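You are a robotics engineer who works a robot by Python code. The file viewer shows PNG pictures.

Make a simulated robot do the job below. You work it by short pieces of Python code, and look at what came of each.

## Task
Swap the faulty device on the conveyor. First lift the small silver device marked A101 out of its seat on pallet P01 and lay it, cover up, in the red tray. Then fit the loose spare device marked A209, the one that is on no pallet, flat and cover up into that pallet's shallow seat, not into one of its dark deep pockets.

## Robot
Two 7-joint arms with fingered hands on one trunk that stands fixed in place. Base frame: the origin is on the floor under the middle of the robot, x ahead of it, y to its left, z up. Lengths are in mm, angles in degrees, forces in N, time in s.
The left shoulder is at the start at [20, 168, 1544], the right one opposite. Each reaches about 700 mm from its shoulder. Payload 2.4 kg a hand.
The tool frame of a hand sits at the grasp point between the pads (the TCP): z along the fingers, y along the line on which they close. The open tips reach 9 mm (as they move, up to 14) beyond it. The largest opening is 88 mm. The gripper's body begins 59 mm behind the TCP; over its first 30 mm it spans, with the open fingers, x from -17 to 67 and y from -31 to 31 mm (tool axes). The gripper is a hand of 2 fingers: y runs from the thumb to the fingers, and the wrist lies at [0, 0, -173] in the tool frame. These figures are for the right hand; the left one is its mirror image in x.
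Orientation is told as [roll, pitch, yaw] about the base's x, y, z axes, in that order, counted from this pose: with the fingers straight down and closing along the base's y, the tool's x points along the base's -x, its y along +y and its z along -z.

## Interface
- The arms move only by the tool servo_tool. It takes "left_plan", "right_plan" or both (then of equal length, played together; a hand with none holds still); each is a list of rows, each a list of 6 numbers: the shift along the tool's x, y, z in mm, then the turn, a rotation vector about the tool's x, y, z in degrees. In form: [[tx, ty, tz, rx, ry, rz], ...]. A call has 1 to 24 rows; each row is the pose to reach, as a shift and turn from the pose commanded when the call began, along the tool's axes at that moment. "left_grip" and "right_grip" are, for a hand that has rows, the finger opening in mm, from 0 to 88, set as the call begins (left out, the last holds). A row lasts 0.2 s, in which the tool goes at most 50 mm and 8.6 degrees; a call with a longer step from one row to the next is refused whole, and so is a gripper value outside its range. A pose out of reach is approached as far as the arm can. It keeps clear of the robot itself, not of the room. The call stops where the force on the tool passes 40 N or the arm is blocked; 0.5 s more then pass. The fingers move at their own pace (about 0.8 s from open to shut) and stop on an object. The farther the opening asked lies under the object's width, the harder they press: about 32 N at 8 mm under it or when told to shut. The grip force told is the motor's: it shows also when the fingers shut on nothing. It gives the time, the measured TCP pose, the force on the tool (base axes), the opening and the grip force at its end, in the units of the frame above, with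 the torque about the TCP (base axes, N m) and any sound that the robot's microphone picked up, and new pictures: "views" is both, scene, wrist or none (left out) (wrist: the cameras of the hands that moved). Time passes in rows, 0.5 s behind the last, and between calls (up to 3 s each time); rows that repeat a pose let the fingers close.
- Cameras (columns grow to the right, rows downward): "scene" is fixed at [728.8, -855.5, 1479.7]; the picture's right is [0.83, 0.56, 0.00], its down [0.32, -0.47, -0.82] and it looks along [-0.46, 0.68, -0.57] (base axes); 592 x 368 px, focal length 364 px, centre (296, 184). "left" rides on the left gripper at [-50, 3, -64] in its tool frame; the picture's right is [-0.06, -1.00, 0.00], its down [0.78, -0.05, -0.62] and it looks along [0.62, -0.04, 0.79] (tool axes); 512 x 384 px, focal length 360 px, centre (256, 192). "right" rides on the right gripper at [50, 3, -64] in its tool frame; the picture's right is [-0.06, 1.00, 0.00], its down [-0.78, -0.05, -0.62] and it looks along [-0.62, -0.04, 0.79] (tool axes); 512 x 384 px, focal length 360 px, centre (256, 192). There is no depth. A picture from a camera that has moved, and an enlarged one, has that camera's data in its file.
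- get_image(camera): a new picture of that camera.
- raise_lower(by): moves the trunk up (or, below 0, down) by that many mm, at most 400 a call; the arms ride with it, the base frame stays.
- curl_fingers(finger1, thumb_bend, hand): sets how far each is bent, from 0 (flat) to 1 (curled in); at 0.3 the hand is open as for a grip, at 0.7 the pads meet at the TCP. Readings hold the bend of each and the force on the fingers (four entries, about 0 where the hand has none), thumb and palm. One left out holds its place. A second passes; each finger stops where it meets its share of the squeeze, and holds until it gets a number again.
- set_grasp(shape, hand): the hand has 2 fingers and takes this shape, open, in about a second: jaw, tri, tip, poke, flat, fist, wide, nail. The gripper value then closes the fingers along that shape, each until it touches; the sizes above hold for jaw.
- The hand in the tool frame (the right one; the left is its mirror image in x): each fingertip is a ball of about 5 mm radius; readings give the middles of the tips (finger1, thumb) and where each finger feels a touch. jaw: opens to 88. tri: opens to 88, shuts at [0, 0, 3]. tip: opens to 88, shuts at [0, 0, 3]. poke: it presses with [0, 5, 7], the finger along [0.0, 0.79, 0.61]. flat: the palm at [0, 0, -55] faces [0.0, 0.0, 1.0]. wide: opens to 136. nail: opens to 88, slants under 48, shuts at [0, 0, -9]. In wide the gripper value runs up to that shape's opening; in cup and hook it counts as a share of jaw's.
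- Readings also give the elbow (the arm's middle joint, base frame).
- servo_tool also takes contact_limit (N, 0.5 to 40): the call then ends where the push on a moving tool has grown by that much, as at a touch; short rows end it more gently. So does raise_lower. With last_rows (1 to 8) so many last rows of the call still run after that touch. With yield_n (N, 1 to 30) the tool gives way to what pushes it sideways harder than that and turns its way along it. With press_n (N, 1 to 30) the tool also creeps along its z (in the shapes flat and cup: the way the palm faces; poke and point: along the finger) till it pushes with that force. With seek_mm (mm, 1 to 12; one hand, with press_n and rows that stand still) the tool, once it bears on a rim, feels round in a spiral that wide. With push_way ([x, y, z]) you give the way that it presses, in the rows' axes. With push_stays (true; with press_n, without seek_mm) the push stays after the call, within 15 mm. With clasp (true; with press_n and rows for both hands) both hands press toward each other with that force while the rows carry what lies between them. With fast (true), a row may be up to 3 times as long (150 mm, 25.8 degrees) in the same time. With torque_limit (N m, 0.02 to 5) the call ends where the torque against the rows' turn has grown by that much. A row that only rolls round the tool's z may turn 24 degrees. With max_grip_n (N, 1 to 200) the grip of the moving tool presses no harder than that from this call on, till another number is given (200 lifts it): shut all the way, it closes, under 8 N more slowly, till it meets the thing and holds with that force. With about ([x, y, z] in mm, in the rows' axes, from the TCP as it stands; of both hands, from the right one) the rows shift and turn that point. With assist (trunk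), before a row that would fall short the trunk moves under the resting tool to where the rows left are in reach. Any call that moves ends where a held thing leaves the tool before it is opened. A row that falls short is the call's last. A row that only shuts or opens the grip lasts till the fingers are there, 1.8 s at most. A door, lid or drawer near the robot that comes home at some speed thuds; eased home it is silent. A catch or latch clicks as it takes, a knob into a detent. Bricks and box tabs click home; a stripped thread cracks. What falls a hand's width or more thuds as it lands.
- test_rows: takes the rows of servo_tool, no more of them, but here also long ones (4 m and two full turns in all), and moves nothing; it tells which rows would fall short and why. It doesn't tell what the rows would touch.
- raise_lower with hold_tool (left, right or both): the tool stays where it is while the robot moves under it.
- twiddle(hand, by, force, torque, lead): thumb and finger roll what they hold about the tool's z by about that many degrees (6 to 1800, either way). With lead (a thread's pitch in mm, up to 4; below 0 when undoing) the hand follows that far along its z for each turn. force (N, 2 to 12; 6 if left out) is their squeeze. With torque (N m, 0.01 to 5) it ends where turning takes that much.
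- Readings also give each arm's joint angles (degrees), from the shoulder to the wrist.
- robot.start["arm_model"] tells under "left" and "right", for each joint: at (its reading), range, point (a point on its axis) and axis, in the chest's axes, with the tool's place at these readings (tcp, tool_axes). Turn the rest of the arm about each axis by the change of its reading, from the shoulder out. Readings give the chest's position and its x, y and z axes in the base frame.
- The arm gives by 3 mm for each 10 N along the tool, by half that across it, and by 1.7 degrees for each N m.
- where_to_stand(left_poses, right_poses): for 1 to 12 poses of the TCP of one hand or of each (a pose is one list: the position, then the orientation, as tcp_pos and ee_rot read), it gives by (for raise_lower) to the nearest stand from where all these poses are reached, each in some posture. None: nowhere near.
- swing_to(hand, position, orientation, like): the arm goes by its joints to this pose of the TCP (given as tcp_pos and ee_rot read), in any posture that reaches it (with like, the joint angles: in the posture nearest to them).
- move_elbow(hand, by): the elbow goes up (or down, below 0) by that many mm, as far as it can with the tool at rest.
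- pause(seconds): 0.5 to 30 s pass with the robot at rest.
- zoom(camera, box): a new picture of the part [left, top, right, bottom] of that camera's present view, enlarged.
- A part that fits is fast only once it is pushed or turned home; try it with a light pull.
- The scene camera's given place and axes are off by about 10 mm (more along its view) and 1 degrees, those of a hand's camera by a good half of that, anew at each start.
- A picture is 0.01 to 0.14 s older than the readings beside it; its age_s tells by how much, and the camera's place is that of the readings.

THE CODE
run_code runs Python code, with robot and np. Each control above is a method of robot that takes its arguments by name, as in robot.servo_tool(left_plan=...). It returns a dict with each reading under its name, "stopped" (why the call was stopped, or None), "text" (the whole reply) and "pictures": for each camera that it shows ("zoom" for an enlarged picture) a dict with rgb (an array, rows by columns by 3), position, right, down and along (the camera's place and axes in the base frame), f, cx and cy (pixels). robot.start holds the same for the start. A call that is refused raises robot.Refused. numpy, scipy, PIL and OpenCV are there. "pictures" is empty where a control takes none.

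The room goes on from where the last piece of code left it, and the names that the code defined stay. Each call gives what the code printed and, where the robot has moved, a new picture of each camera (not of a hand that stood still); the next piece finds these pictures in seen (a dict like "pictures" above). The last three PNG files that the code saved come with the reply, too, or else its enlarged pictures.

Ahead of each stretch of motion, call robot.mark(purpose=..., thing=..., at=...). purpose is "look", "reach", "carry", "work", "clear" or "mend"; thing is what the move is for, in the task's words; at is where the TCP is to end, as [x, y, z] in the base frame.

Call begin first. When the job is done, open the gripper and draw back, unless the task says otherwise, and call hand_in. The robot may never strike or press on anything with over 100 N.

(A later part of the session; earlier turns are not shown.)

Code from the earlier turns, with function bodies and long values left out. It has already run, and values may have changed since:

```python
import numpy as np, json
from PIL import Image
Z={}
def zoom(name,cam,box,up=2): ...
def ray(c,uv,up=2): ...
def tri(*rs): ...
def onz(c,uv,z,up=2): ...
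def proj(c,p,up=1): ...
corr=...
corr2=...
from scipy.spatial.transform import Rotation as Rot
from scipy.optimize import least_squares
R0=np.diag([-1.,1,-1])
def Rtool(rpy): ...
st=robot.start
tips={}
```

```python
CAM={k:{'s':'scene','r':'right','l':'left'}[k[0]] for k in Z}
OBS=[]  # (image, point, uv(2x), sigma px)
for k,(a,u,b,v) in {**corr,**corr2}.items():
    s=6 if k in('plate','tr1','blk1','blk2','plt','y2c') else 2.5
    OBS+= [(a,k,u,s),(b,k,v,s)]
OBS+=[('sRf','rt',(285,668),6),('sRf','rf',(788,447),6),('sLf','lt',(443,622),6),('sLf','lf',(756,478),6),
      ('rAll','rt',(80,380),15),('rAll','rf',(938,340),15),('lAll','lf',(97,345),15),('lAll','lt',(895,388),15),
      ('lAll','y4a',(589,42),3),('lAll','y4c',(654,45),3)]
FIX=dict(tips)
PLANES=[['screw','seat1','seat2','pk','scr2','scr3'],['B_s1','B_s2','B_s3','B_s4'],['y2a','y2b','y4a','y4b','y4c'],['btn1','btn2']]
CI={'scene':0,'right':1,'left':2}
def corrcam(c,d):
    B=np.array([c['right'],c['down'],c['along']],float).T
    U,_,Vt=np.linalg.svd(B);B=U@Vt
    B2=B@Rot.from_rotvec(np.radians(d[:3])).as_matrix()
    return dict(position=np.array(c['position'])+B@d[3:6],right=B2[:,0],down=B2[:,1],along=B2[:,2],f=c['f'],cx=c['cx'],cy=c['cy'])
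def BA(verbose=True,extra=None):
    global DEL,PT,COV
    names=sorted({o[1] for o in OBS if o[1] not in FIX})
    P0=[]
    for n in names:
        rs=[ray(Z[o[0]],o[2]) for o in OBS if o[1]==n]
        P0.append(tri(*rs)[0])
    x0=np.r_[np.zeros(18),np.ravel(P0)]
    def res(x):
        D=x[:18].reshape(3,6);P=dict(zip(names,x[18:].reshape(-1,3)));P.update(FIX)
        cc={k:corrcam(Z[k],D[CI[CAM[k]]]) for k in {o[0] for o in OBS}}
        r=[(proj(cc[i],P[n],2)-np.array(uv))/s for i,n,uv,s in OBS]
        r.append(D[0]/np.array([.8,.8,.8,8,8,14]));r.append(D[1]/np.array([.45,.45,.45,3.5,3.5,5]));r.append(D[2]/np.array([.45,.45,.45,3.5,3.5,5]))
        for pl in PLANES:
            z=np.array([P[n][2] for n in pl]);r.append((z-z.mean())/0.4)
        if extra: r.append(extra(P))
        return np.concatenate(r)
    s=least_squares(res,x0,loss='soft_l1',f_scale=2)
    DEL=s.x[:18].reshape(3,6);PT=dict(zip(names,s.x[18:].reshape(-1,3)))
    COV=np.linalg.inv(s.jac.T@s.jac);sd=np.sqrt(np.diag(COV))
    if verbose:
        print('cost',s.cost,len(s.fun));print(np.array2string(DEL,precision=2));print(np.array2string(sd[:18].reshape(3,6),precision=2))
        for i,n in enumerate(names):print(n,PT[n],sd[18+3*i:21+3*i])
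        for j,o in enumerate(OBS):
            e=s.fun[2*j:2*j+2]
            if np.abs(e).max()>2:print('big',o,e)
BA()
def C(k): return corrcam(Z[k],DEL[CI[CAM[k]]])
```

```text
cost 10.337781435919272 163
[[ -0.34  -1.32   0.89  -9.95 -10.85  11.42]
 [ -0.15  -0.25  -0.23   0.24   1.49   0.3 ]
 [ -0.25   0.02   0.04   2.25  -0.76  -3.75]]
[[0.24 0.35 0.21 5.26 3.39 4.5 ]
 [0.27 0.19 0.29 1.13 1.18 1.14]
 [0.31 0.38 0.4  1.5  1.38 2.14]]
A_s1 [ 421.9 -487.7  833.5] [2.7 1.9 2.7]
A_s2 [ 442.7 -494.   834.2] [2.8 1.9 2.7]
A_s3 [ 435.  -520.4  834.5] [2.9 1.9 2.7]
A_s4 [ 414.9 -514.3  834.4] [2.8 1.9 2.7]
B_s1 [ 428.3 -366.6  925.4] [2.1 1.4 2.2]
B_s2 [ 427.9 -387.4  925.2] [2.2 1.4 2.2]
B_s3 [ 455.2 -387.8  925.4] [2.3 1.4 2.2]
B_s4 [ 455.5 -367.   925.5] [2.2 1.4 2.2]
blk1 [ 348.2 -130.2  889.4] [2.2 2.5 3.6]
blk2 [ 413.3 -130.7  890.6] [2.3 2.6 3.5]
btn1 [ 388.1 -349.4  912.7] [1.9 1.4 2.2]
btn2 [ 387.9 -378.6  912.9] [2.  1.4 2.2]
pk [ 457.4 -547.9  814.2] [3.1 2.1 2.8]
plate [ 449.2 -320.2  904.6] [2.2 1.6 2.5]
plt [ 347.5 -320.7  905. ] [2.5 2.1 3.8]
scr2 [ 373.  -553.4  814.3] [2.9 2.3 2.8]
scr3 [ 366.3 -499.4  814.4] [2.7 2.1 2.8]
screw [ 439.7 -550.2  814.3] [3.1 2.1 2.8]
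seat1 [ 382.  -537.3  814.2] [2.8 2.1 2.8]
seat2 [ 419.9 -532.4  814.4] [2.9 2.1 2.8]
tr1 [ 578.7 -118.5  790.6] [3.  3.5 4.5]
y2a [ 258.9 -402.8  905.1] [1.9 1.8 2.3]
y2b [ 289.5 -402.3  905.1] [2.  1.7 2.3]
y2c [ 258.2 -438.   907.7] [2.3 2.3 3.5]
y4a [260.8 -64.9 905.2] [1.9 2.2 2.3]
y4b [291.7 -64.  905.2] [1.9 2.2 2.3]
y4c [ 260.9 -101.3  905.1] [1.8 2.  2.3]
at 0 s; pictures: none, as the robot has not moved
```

```python
def show(k,z,pts):
    out=[onz(C(k),p,z) for p in pts]
    print(k,z,[np.round(o[:2],1).tolist() for o in out]);return np.array(out)
print('A top');show('sA',832,[(625,114),(765,254),(455,487),(319,330)])
print('A bottom');show('sA',814.3,[(763,322),(460,546),(322,396)])
print('B top');show('sB',923,[(501,265),(862,437),(739,595),(370,410)]);show('rB',923,[(268,240),(598,226),(660,697),(366,709)])
print('B bottom');show('sB',905,[(372,480),(735,664),(860,508)])
print('seat');show('sA',814.3,[(127,402),(338,500),(339,80),(540,169)])
print('deep');show('sA',814.3,[(474,711),(933,448),(722,355)])
print('pallet');show('sP',814.3,[(552,392),(522,399),(413,556),(416,585),(915,575),(903,547)])
print('rail2 inner');show('sP',900,[(460,146),(1184,530)]);show('rF',900,[(507,262),(650,760)])
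print('rail2 outer');show('sP',905,[(505,94),(1184,445)]);show('rF',905,[(632,256),(745,740)])
print('rail1');show('sP',900,[(146,434),(560,736)]);show('sP',905,[(92,387),(146,420),(66,488),(12,455)])
print('endbar');show('sP',912,[(432,122),(452,128),(140,408),(122,397)])
print('rail3');show('rG',900,[(158,232),(178,760)]);show('rG',905,[(25,237),(68,760)])
print('rail4');show('rG',900,[(790,210),(680,760)])
print('tray rim');show('rT',790,[(358,128),(748,204),(580,712),(214,655)]);show('sT',790,[(558,392),(978,655),(364,515)])
print('tray floor');show('rT',770,[(232,612),(562,662)]);show('sT',770,[(555,440),(935,685)])
print('table/leg');show('sT',768,[(368,422),(452,455)])
for y in (-40,-20,0,20): 
    out=[]
    for uv in [(741,250),(769,10),(797,370),(850,20),(812,228),(835,330)]:
        o,d=ray(C('sAll'),uv);out.append(np.round(o+d*(y-o[1])/d[1]).tolist())
    print('post y',y,out)
print('block',tri(ray(C('sT'),(553,22)),ray(C('rAll'),(1012,208))), tri(ray(C('sT'),(457,68)),ray(C('rAll'),(940,178))))
for nm,poses in {'A':[[430,-500,824,0,0,74]],'Aup':[[430,-500,824,0,0,74],[430,-500,950,0,0,74]],'A2':[[430,-500,824,0,0,-16]],'seat':[[398,-502,824,0,0,97],[398,-502,960,0,0,97]]}.items():
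    r=robot.where_to_stand(right_poses=poses);print(nm,r['text'])
```

```text
A top
sA 832 [[424.3, -460.8], [457.2, -469.9], [440.8, -529.2], [407.6, -519.4]]
A bottom
sA 814.3 [[456.8, -470.1], [439.9, -528.0], [406.9, -519.5]]
B top
sB 923 [[400.6, -360.4], [462.2, -361.5], [462.9, -396.9], [400.9, -395.7]]
rB 923 [[398.4, -393.9], [398.7, -359.2], [461.5, -361.0], [461.3, -394.6]]
B bottom
sB 905 [[398.9, -392.7], [461.0, -393.8], [460.9, -358.3]]
seat
sA 814.3 [[382.2, -537.4], [419.8, -532.3], [373.2, -471.3], [411.0, -466.7]]
deep
sA 814.3 [[457.3, -548.1], [490.7, -473.9], [454.7, -478.6]]
pallet
sP 814.3 [[361.6, -470.2], [352.8, -480.6], [364.0, -565.9], [373.6, -575.0], [538.5, -458.4], [528.4, -450.2]]
rail2 inner
sP 900 [[289.8, -436.8], [631.9, -439.2]]
rF 900 [[291.8, -440.5], [468.8, -440.0]]
rail2 outer
sP 905 [[289.1, -403.4], [619.2, -409.3]]
rF 905 [[290.7, -403.7], [458.2, -403.1]]
rail1
sP 900 [[288.8, -620.8], [492.3, -624.1]]
sP 905 [[258.2, -619.8], [287.6, -618.4], [285.8, -655.4], [257.3, -657.5]]
endbar
sP 912 [[278.3, -440.8], [288.3, -438.7], [286.7, -618.8], [277.0, -619.2]]
rail3
rG 900 [[293.2, -280.8], [478.0, -281.0]]
rG 905 [[290.7, -317.2], [471.9, -319.5]]
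rail4
rG 900 [[297.7, -108.9], [488.3, -103.8]]
tray rim
rT 790 [[346.3, -212.8], [377.7, -89.5], [580.4, -116.9], [544.5, -258.9]]
sT 790 [[392.4, -67.4], [579.5, -117.3], [363.5, -172.5]]
tray floor
rT 770 [[539.1, -250.7], [570.8, -120.6]]
sT 770 [[395.4, -72.5], [568.0, -119.1]]
table/leg
sT 768 [[326.5, -101.7], [364.4, -101.0]]
post y -40 [[369.0, -40.0, 1057.0], [373.0, -40.0, 1340.0], [467.0, -40.0, 904.0], [461.0, -40.0, 1337.0], [456.0, -40.0, 1109.0], [506.0, -40.0, 981.0]]
post y -20 [[360.0, -20.0, 1046.0], [365.0, -20.0, 1336.0], [461.0, -20.0, 890.0], [455.0, -20.0, 1333.0], [450.0, -20.0, 1099.0], [501.0, -20.0, 969.0]]
post y 0 [[352.0, 0.0, 1036.0], [356.0, 0.0, 1333.0], [455.0, 0.0, 875.0], [449.0, 0.0, 1330.0], [444.0, 0.0, 1090.0], [496.0, 0.0, 957.0]]
post y 20 [[344.0, 20.0, 1025.0], [348.0, 20.0, 1329.0], [449.0, 20.0, 861.0], [443.0, 20.0, 1326.0], [437.0, 20.0, 1081.0], [491.0, 20.0, 944.0]]
block (array([353. , -17.7, 923.4]), [np.float64(0.7662377856373561), np.float64(0.7662377856372516)]) (array([334.4, -61. , 919.4]), [np.float64(0.6309337102411322), np.float64(0.6309337102411111)])
A by: -600.0
Aup by: None
A2 by: -600.0
seat by: -500.0
at 0 s; pictures: scene
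```

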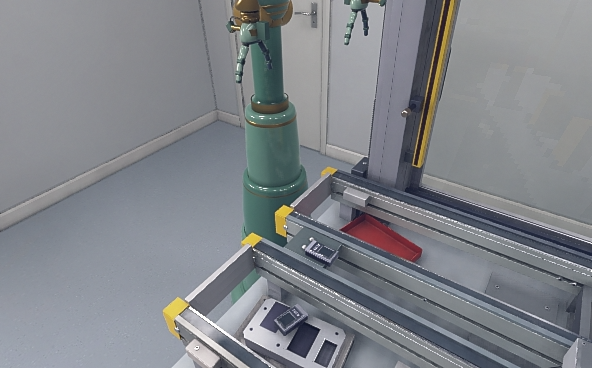

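```python
import re,time
t0=time.time()
r=robot.where_to_stand(right_poses=[[430,-500,824,0,0,74]]);print({k:v for k,v in r.items() if k!='pictures'},time.time()-t0)
for z in (1350,1100,950,824,700):
    out=[]
    for x in (520,530,540,550,560,580,620,680):
        out.append(robot.where_to_stand(right_poses=[[x,-168,z,0,0,0]])['by'])
    print(z,out)
print(time.time()-t0)
```

```text
{'stopped': None, 'text': 'by: -600.0', 'by': -600.0} 0.0636298656463623
1350 [None, None, None, None, None, None, None, None]
1100 [-300.0, None, None, None, None, None, None, None]
950 [-500.0, -500.0, -500.0, None, None, None, None, None]
824 [-600.0, -600.0, -600.0, -600.0, -600.0, None, None, None]
700 [-700.0, -700.0, -700.0, -700.0, -700.0, -700.0, None, None]
2.4764113426208496
at 0 s; pictures: scene
```

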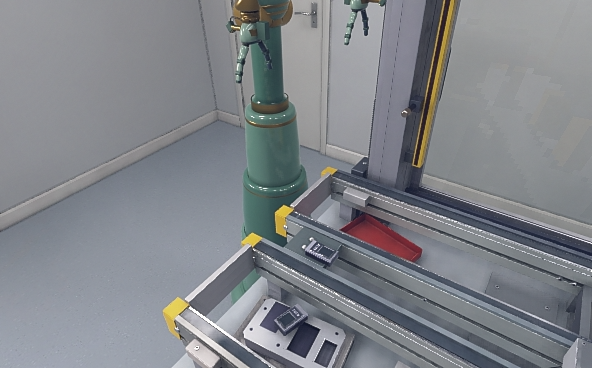

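```python
def maxx(z,y=-168,yaw=0,lo=400,hi=700):
    by=None
    for i in range(7):
        m=(lo+hi)/2;b=robot.where_to_stand(right_poses=[[m,y,z,0,0,yaw]])['by']
        if b is None: hi=m
        else: lo=m;by=b
    return round(lo),by
for z in (1370,1270,1170,1070,970,920,870,820,770,720): print(z,maxx(z))
S=dict(robot.start)
def rows_for(hand,poses,state=None):
    s=state or S
    p0=np.array(s[hand+'_tcp_pos']);Rc=Rtool(s[hand+'_ee_rot'])
    return [list(map(float,np.r_[Rc.T@(np.array(p[:3])-p0),np.degrees(Rot.from_matrix(Rc.T@Rtool(p[3:])).as_rotvec())])) for p in poses]
for x in (500,520,540):
    print(x,robot.test_rows(right_plan=rows_for('right',[[x,-168,1370,0,0,0]]))['text'])
print(robot.test_rows(right_plan=rows_for('right',[[380,-450,1240,0,0,74]]))['text'])
print(robot.test_rows(left_plan=rows_for('left',[[250,100,1262,0,0,0],[180,300,1262,0,0,0]]))['text'])
```

```text
1370 (515, 0.0)
1270 (517, -100.0)
1170 (520, -200.0)
1070 (524, -300.0)
970 (538, -500.0)
920 (545, -500.0)
870 (557, -600.0)
820 (566, -700.0)
770 (580, -700.0)
720 (588, -700.0)
500 every row is in reach
right fingertips at the last pose, as now bent (base frame): [[498.0, -119.0, 1367.0], [498.0, -217.0, 1368.0]]
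520 every row is in reach
right fingertips at the last pose, as now bent (base frame): [[518.0, -119.0, 1367.0], [518.0, -217.0, 1368.0]]
540 every row is in reach
right fingertips at the last pose, as now bent (base frame): [[538.0, -119.0, 1367.0], [538.0, -217.0, 1368.0]]
every row is in reach
right fingertips at the last pose, as now bent (base frame): [[330.0, -436.0, 1237.0], [424.0, -463.0, 1238.0]]
every row is in reach
left fingertips at the last pose, as now bent (base frame): [[178.0, 352.0, 1260.0], [178.0, 253.0, 1260.0]]
at 0 s; pictures: scene
```

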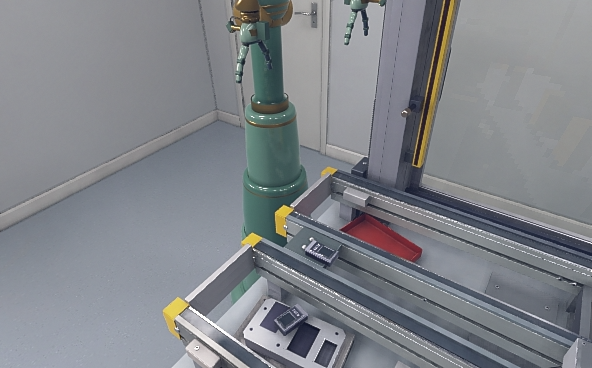

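```python
AM=robot.start['arm_model']
def fk(q,hand='right',chest=None):
    m=AM[hand];T=np.eye(4);pts=[]
    for i in range(7):
        a=np.array(m['axis'][i]);a=a/np.linalg.norm(a);p=np.array(m['point'][i])
        pts.append((T@np.r_[p,1])[:3])
        Ti=np.eye(4);Ti[:3,:3]=Rot.from_rotvec(a*np.radians(q[i]-m['at'][i])).as_matrix();Ti[:3,3]=p-Ti[:3,:3]@p
        T=T@Ti
    p=(T@np.r_[m['tcp'],1])[:3];R=T[:3,:3]@np.array(m['tool_axes']).T
    cp,cR=chest
    return cp+cR@p,cR@R,np.array([cp+cR@x for x in pts])
def chest_of(s): return np.array(s['chest position']),np.array(s['chest axes']).T
print(fk(st['right_joint angles'],chest=chest_of(st)))
lim=np.array(AM['right']['range'])
def ik(pose,q0,chest,w=0.02,elz=None):
    Rt=Rtool(pose[3:])
    def f(q):
        p,R,P=fk(q,chest=chest)
        r=[p-pose[:3],np.degrees(Rot.from_matrix(R@Rt.T).as_rotvec())*3,w*(q-q0)]
        if elz is not None: r.append([(P[3][2]-elz)*.1])
        return np.concatenate(r)
    s=least_squares(f,np.clip(q0,lim[:,0]+1,lim[:,1]-1),bounds=(lim[:,0],lim[:,1]))
    p,R,P=fk(s.x,chest=chest)
    return s.x,np.linalg.norm(s.fun[:6]),P[3]
ch5=(np.array([33,-2.3,1044.]),Rot.from_euler('y',6,degrees=True).as_matrix())
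KEY={'A':[432,-495,830,0,0,74],'Aup':[420,-490,965,0,0,74],'tray0':[450,-190,785,0,0,-10],'tray180':[450,-190,785,0,0,170],'B0':[430,-377,922,0,0,-1],'B180':[430,-377,922,0,0,179],'seat':[396,-502,830,0,0,97.6]}
for br,q0 in {'same':[40,55,0,60,80,-80,-120],'same+':[40,55,0,60,80,-80,140],'flip':[40,55,0,60,-100,80,0]}.items():
    for k,p in KEY.items():
        q,e,el=ik(np.array(p,float),np.array(q0,float),ch5);print(br,k,q,round(e,1),el)
```

```text
(array([ 206.9, -287.9, 1240.2]), array([[-1., -0., -0.],
       [-0.,  1., -0.],
       [ 0., -0., -1.]]), array([[  19.3, -103.9, 1543.6],
       [  19.3, -168. , 1543.6],
       [  20.6, -249.1, 1545.5],
       [  46.1, -438.3, 1533.8],
       [ 108.2, -403.8, 1488.1],
       [ 207. , -287.8, 1413.2],
       [ 207. , -287.8, 1358.2]]))
same A [  90.9   65.7  -92.1   54.5   89.6  -81.5 -172. ] 15.9 [ 185.1 -403.  1030.4]
same Aup [ 115.2   66.3  -98.4   56.2   89.5 -100.2 -172. ] 14.4 [ 176.5 -404.6 1083.7]
same tray0 [  47.6   27.3  -28.5   88.8   42.7 -113.9  -53. ] 0.0 [ 230.9 -280.8  875.3]
same tray180 [ 120.    32.7 -147.   108.6   75.   -43.3 -172. ] 62.8 [ 273.6 -301.5 1118.2]
same B0 [  71.2   58.8  -39.5   78.5   70.4 -115.   -79.3] 0.0 [ 198.8 -390.4  997.9]
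same B180 [ 138.6   58.4 -147.   120.3   62.8  -70.8 -172. ] 164.7 [ 178.3 -390.3 1131.1]
same seat [ 127.7   74.  -141.8   81.    89.9  -67.5 -172. ] 52.8 [ 138.  -423.1 1072.8]
same+ A [  65.2   51.4  -23.4   42.2   46.2 -100.9  171.2] 0.0 [ 214.5 -372.6  974.6]
same+ Aup [  91.3   55.8  -43.8   41.4   54.4 -115.   172. ] 4.8 [ 217.8 -381.  1049.7]
same+ tray0 [ 62.5  24.5 -90.3   2.  164.  -68.8 172. ] 266.1 [ 264.2 -255.4  901.5]
same+ tray180 [  53.4   34.5  -41.2   88.8   54.  -106.9  133.7] 0.0 [ 235.  -306.6  901. ]
same+ B0 [107.5 -12.7  94.6  97.3 -90.  -85.5 172. ] 62.2 [ 313.9 -135.2 1095.1]
same+ B180 [  71.2   58.9  -39.5   78.6   70.4 -115.   100.7] 0.0 [ 198.7 -390.5  997.9]
same+ seat [  52.4   59.9  -19.5   57.1   55.5 -102.7  152.7] 0.0 [ 171.1 -397.5  963.2]
flip A [  66.1   52.4  -27.3   42.1 -130.5   99.9   -8. ] 0.0 [ 213.  -374.8  977.6]
flip Aup [  89.8   57.9  -44.9   46.  -122.3  115.    -4.5] 0.0 [ 210.5 -386.7 1045.8]
flip tray0 [  46.8   26.   -26.5   88.7 -139.4  115.   125.6] 0.0 [ 230.4 -275.6  871.4]
flip tray180 [  55.7   36.5  -45.6   88.8 -122.6  104.4  -44.6] 0.0 [ 236.6 -313.4  910.3]
flip B0 [  71.2   58.8  -39.4   78.5 -109.7  115.   100.7] 0.0 [ 198.9 -390.3  997.8]
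flip B180 [  71.2   58.8  -39.4   78.6 -109.6  115.   -79.3] 0.0 [ 198.8 -390.4  997.8]
flip seat [  53.4   61.2  -23.2   57.1 -121.6  101.4  -26.4] 0.0 [ 169.3 -399.9  967.7]
at 0 s; pictures: none, as the robot has not moved
```

```python
from scipy.interpolate import CubicSpline, PchipInterpolator
def upd(r,pr=True):
    global S
    S={**S,**{k:v for k,v in r.items() if k!='pictures'}}
    if pr:
        print('stopped:',r.get('stopped'))
        for k in ('clock','right_tcp_pos','right_ee_rot','right_ft_force','right_moment','right_gripper_width','right_grip_force','right_fingertips','right_finger forces','right_joint angles','right_elbow','left_tcp_pos','left_elbow','chest position','sound'):
            if k in r: print('  ',k,r[k])
    return r
def path(hand,wps,vmax=40,wmax=7.5,nmin=3):
    """smooth eased path through waypoints [x,y,z,r,p,yaw] from the present pose"""
    p0=np.r_[S[hand+'_tcp_pos'],S[hand+'_ee_rot']];W=np.array([p0]+[list(w) for w in wps],float)
    W[0,5]+=360*np.round((W[1,5]-W[0,5])/360)
    d=np.maximum(np.linalg.norm(np.diff(W[:,:3],axis=0),axis=1)/vmax,np.linalg.norm(np.diff(W[:,3:],axis=0),axis=1)/wmax)
    t=np.r_[0,np.cumsum(np.maximum(d,1e-3))];f=PchipInterpolator(t,W,axis=0)
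    n=max(nmin,int(np.ceil(t[-1])))
    while True:
        u=np.arange(n+1)/n;u=0.5*u+0.5*(3*u**2-2*u**3);P=f(u*t[-1])
        if np.linalg.norm(np.diff(P[:,:3],axis=0),axis=1).max()<=min(vmax*1.2,48) and np.linalg.norm(np.diff(P[:,3:],axis=0),axis=1).max()<=8.3: break
        n+=1
    return P[1:]
PL=path('left',[[255,60,1262,0,0,0],[170,320,1262,0,0,0]])
rows=rows_for('left',PL);print(len(rows),robot.test_rows(left_plan=rows)['text'])
ch0=chest_of(st)
qs,e,el=ik(np.array([340,-510,1240,0,0,74.]),np.array([40,70,-60,55,-100,70,0.]),ch0,elz=1490);print(qs,e,el)
robot.mark(purpose='clear',thing='left hand, away from the conveyor frame',at=[170,320,1262])
r=upd(robot.servo_tool(left_plan=rows))
robot.mark(purpose='reach',thing='device A101',at=[340,-510,1240])
r=upd(robot.swing_to(hand='right',position=[340,-510,1240],orientation=[0,0,74],like=[float(x) for x in qs]))
```

```text
10 left hand would fall short: row 7, 8 (row 7: joint 4 at its end (1 is at the shoulder); short by 42.0 mm and 0.0 degrees; another posture of the arm reaches the last pose; with assist the robot looks for a place from which the rows are in reach)
left fingertips at the last pose, as now bent (base frame): [[168.0, 372.0, 1260.0], [168.0, 273.0, 1260.0]]
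[ 57.6  70.5 -73.4  55.  -90.4  72.4  -1. ] 0.011851226754218555 [ 120.6 -414.1 1488.5]
stopped: None
   clock 2.6
   right_tcp_pos [211.8, -287.7, 1239.6]
   right_ee_rot [0.1, 0.1, 0.1]
   right_ft_force [-0.3, -0.1, -0.1]
   right_moment [-0.01, -0.02, 0.0]
   right_gripper_width 88.0
   right_grip_force 0.1
   right_fingertips [[-0.3, 49.3, 3.7], [-0.1, -50.7, 3.4]]
   right_finger forces [0.1, 0.1, 0.0, 0.0, 0.0, 0.1]
   right_joint angles [-34.3, 91.4, -1.0, 132.8, 65.2, -64.0, -40.9]
   right_elbow [46.5, -438.3, 1531.6]
   left_tcp_pos [204.5, 188.2, 1262.8]
   left_elbow [126.5, 414.9, 1516.6]
   chest position [2.5, -0.3, 1543.7]
stopped: None
   clock 6.6
   right_tcp_pos [340.4, -509.4, 1239.8]
   right_ee_rot [0.0, -0.4, 74.2]
   right_ft_force [0.3, 0.9, 0.0]
   right_moment [-0.02, 0.01, 0.0]
   right_gripper_width 88.0
   right_grip_force 0.0
   right_fingertips [[-0.3, 49.3, 3.7], [-0.1, -50.7, 3.4]]
   right_finger forces [0.1, 0.1, 0.0, 0.0, 0.0, 0.1]
   right_joint angles [53.5, 71.2, -67.5, 56.6, -92.1, 73.4, -0.8]
   right_elbow [114.7, -415.7, 1485.7]
   left_tcp_pos [205.7, 187.4, 1262.7]
   left_elbow [131.5, 414.9, 1515.8]
   chest position [3.2, -0.4, 1544.1]
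at 7 s; pictures: scene, right, left
```

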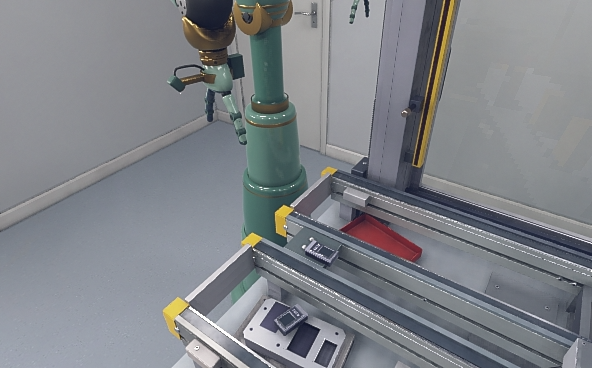

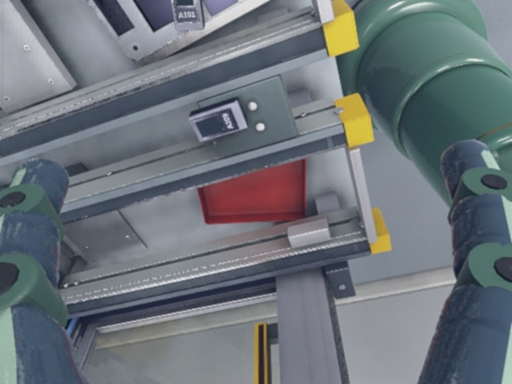

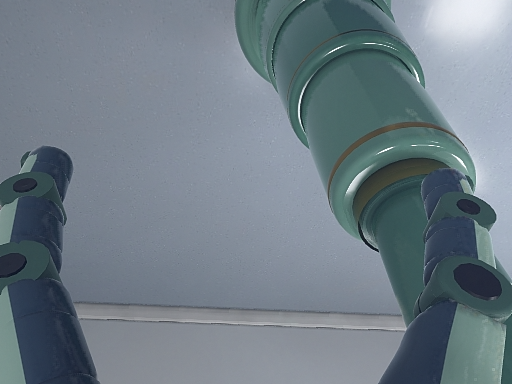

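```python
def zm(name,cam,box):
    zoom(name,cam,box);CAM[name]=cam
print(S['left_joint angles'])
zm('r1B','right',[180,75,280,150])
zm('r1A','right',[105,0,225,90])
zm('r1Y','right',[190,0,420,320])
zm('s1H','scene',[190,75,310,150])
```

```text
[81.8, 70.8, -114.4, 144.3, -118.5, 74.3, -11.8]
at 7 s; pictures: r1A.png, r1Y.png, s1H.png
```

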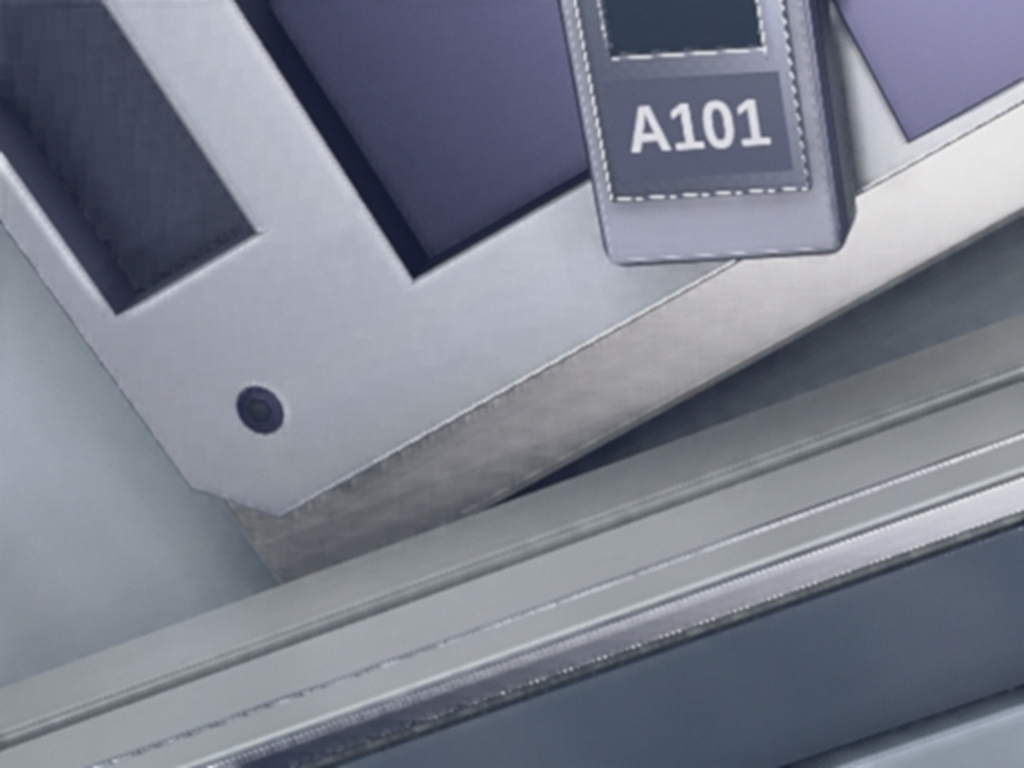

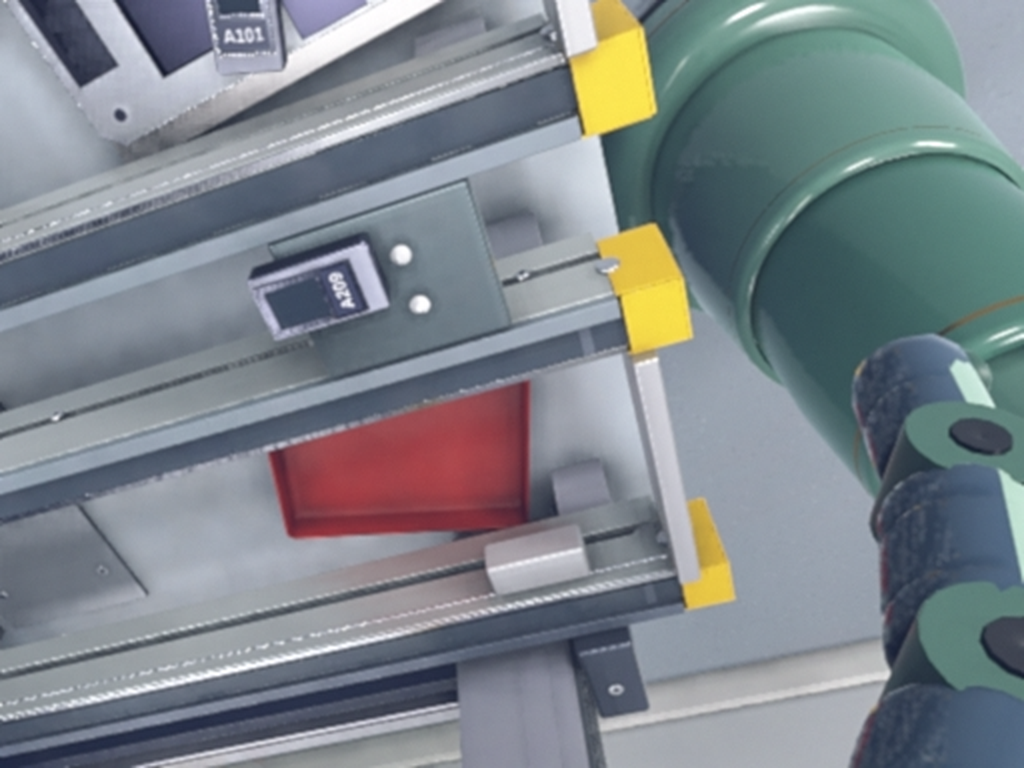

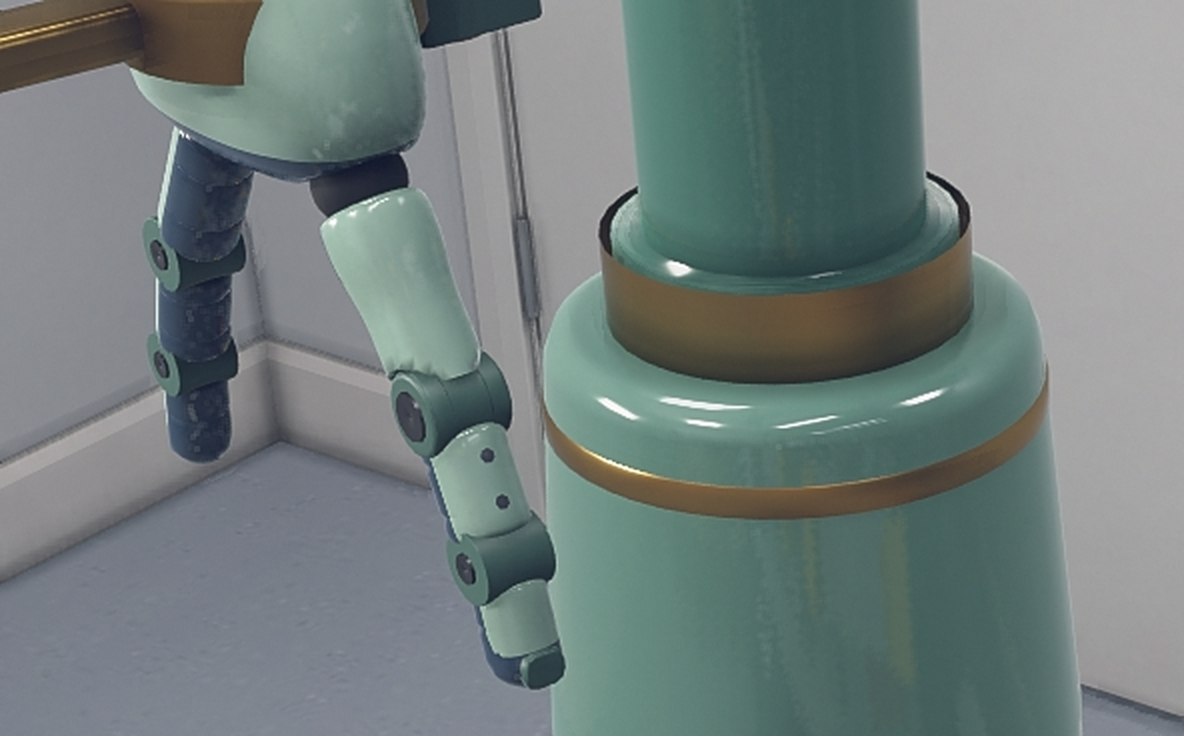

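View /workdir/runs/start0/r1B.png

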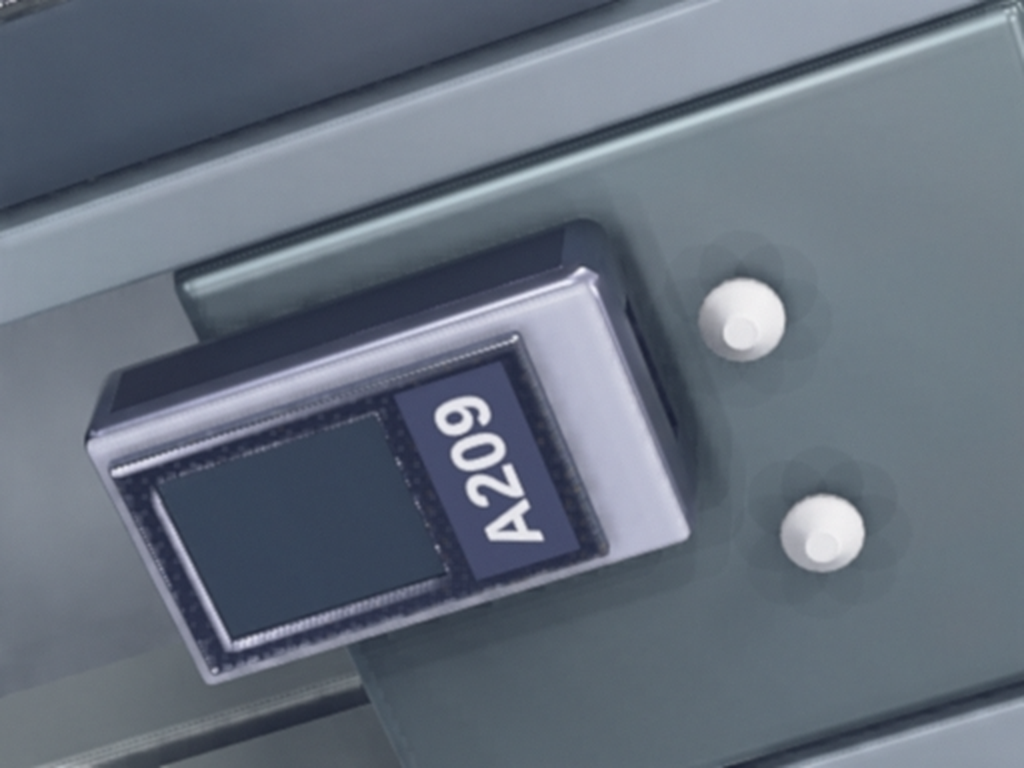

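```python
R=Rtool(S['right_ee_rot']);p=np.array(S['right_tcp_pos'])
FIX['rf1']=p+R@np.array([0,49.3,3.5]);FIX['rt1']=p+R@np.array([0,-50.3,3.3])
POSE1=(p.copy(),R.copy())
OBS+=[('s1H','rf1',(200,434),5),('s1H','rt1',(524,655),5),
('r1B','B_s1',(446,574),3),('r1B','B_s2',(377,413),3),('r1B','B_s3',(157,485),3),('r1B','B_s4',(233,642),3),('r1B','btn1',(821,548),2.5),('r1B','btn2',(740,332),2.5),
('r1A','A_s1',(763,48),3),('r1A','A_s2',(611,56),3),('r1A','dp2',(415,281),2.5),('sA','dp2',(933,448),2.5),('r1A','scr4',(260,410),2),('sA','scr4',(1140,509),2),
('r1A','sm1',(262,233),3),('sA','sm1',(986,577),3),('r1A','sm2',(118,317),3),('sA','sm2',(1155,655),3),
('r1Y','y2a',(655,115),2.5),('r1Y','y2b',(587,137),2.5),('r1Y','y4a',(734,599),2.5),('r1Y','y4b',(688,608),2.5),('r1Y','tr1',(291,538),4)]
PLANES[0]+=['dp2','scr4','sm1','sm2']
BA()
zm('s1W','scene',[150,20,290,150])
from PIL import ImageDraw
im=Image.open('s1W.png');d=ImageDraw.Draw(im);c=C('s1W')
for x in range(-80,121,20):
    for z in range(-180,21,20):
        u=proj(c,p+R@np.array([x,0,z]),2);d.ellipse([u[0]-2,u[1]-2,u[0]+2,u[1]+2],fill='red' if x and z else 'yellow')
im.save('s1W.png')
```

```text
cost 19.728811994960154 213
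[[ -0.62  -1.52   0.37  -4.15 -12.78   3.96]
 [ -0.33   0.06  -0.58   0.15   1.73   0.54]
 [ -0.04  -0.27  -0.19   2.31  -0.72  -3.79]]
[[0.1  0.15 0.07 2.13 1.33 2.29]
 [0.13 0.11 0.14 0.88 0.92 1.03]
 [0.26 0.34 0.4  1.56 1.37 2.17]]
A_s1 [ 428.2 -487.5  829.6] [0.5 0.7 1.8]
A_s2 [ 449.1 -493.7  830.4] [0.5 0.7 1.8]
A_s3 [ 441.5 -520.4  830.6] [0.6 0.8 1.8]
A_s4 [ 421.1 -514.4  830.5] [0.5 0.8 1.8]
B_s1 [ 433.  -365.2  922.7] [0.3 0.3 1.4]
B_s2 [ 432.8 -386.4  922.4] [0.3 0.3 1.4]
B_s3 [ 460.3 -386.4  922.7] [0.4 0.3 1.4]
B_s4 [ 460.4 -365.2  922.9] [0.3 0.3 1.5]
blk1 [ 350.5 -127.   885.7] [1.5 1.9 3.2]
blk2 [ 416.2 -127.1  887.3] [1.6 2.  3.1]
btn1 [ 392.4 -348.1  909.8] [0.3 0.3 1.4]
btn2 [ 392.5 -377.6  909.9] [0.3 0.3 1.4]
dp2 [ 497.2 -472.5  809.8] [0.6 0.7 1.9]
pk [ 464.5 -548.   810. ] [0.6 0.9 1.9]
plate [ 453.9 -318.1  901.7] [0.7 0.6 1.8]
plt [ 351.2 -319.5  901.6] [1.9 1.7 3.4]
scr2 [ 379.3 -554.3  810. ] [0.9 1.2 1.9]
scr3 [ 372.1 -499.8  810. ] [0.9 1.1 1.9]
scr4 [ 529.3 -463.3  810.1] [0.7 0.6 1.9]
screw [ 446.6 -550.5  810. ] [0.6 0.9 1.9]
seat1 [ 388.3 -538.   809.8] [0.5 0.9 1.8]
seat2 [ 426.5 -532.7  810.1] [0.6 0.8 1.9]
sm1 [ 515.6 -486.2  809.9] [0.7 0.7 1.9]
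sm2 [ 543.  -482.6  809.9] [0.8 0.7 1.9]
tr1 [ 583.7 -113.1  786.8] [1.7 2.5 3.7]
y2a [ 262.4 -403.1  901.3] [0.7 0.8 1.6]
y2b [ 293.3 -402.5  901.3] [0.7 0.8 1.6]
y2c [ 262.  -438.8  903.8] [1.5 1.7 3.2]
y4a [261.6 -61.9 901.4] [1.  1.1 1.6]
y4b [292.7 -60.7 901.3] [1.  1.1 1.6]
y4c [262.  -98.6 901.3] [1.  1.  1.6]
at 7 s; pictures: s1W.png
```

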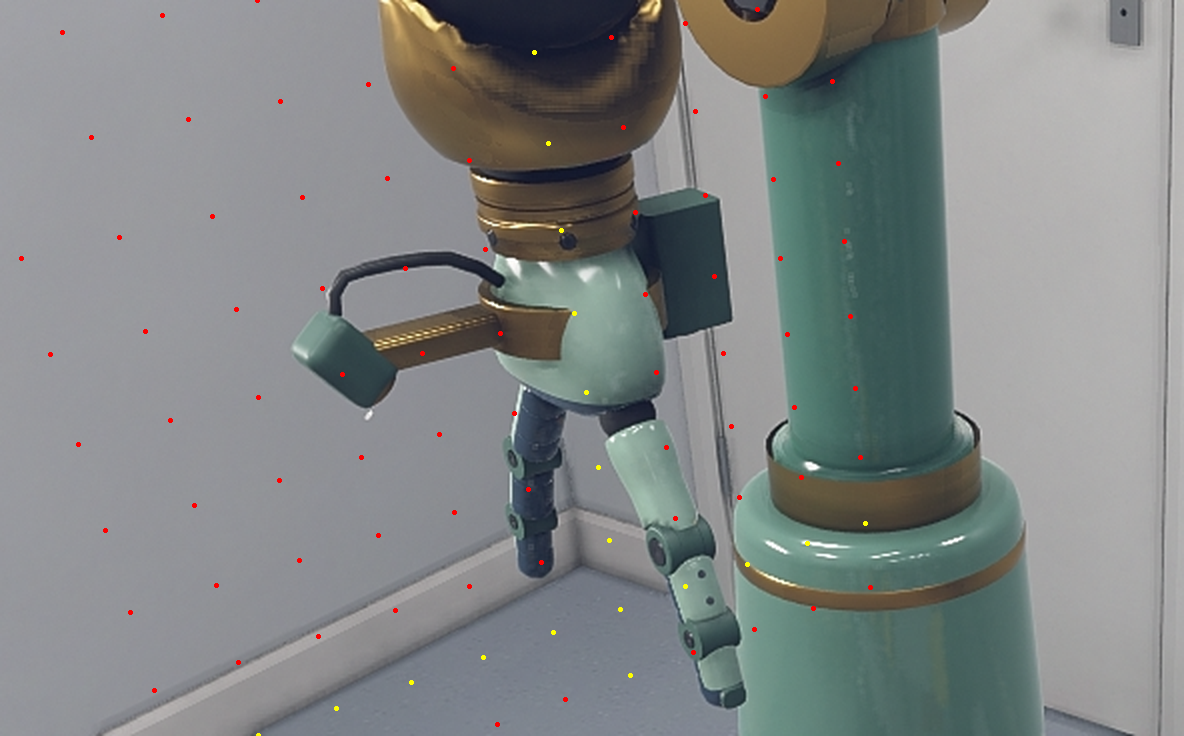

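```python
robot.mark(purpose='reach',thing='device A101',at=[340,-510,985])
r=upd(robot.raise_lower(by=-255))
print(r['chest axes'],r['left_joint angles'],r['left_ee_rot'],r['left_ft_force'])
```

```text
stopped: None
   clock 10.1
   right_tcp_pos [339.7, -509.2, 986.1]
   right_ee_rot [0.4, 0.0, 74.0]
   right_ft_force [0.6, -1.2, 0.5]
   right_moment [0.01, 0.0, 0.0]
   right_gripper_width 88.0
   right_grip_force 0.0
   right_fingertips [[-0.3, 49.3, 3.7], [-0.1, -50.7, 3.4]]
   right_finger forces [0.1, 0.0, 0.0, 0.0, 0.0, 0.0]
   right_joint angles [48.5, 72.1, -58.3, 59.3, -95.6, 75.6, 0.2]
   right_elbow [114.1, -417.9, 1226.4]
   left_tcp_pos [206.2, 187.4, 1004.1]
   left_elbow [106.6, 416.4, 1210.8]
   chest position [8.4, -1.7, 1287.5]
[[0.9996, 0.0, -0.0282], [0.0, 1.0, 0.0007], [0.0282, -0.0007, 0.9996]] [44.1, 71.3, -72.4, 144.4, -120.1, 86.1, -18.2] [0.3, 1.0, -0.1] [0.3, -0.2, -0.4]
at 10 s; pictures: scene, right, left
```

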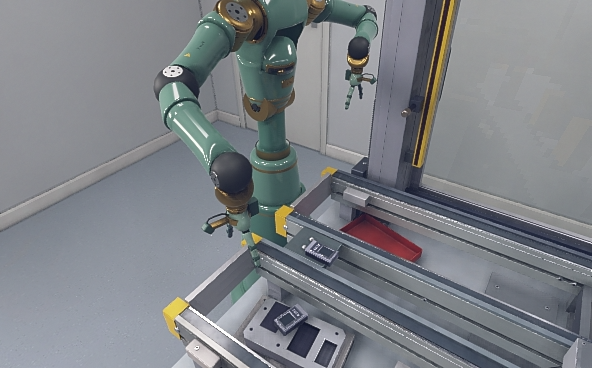

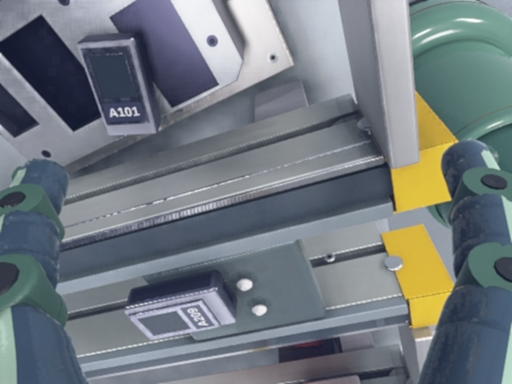

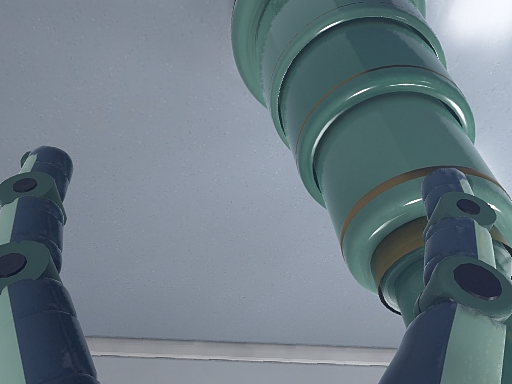

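```python
zm('r2A','right',[50,25,200,137.5])
zm('r2S','right',[90,0,260,127.5])
zm('r2B','right',[115,240,285,367.5])
```

```text
at 10 s; pictures: r2A.png, r2S.png, r2B.png
```

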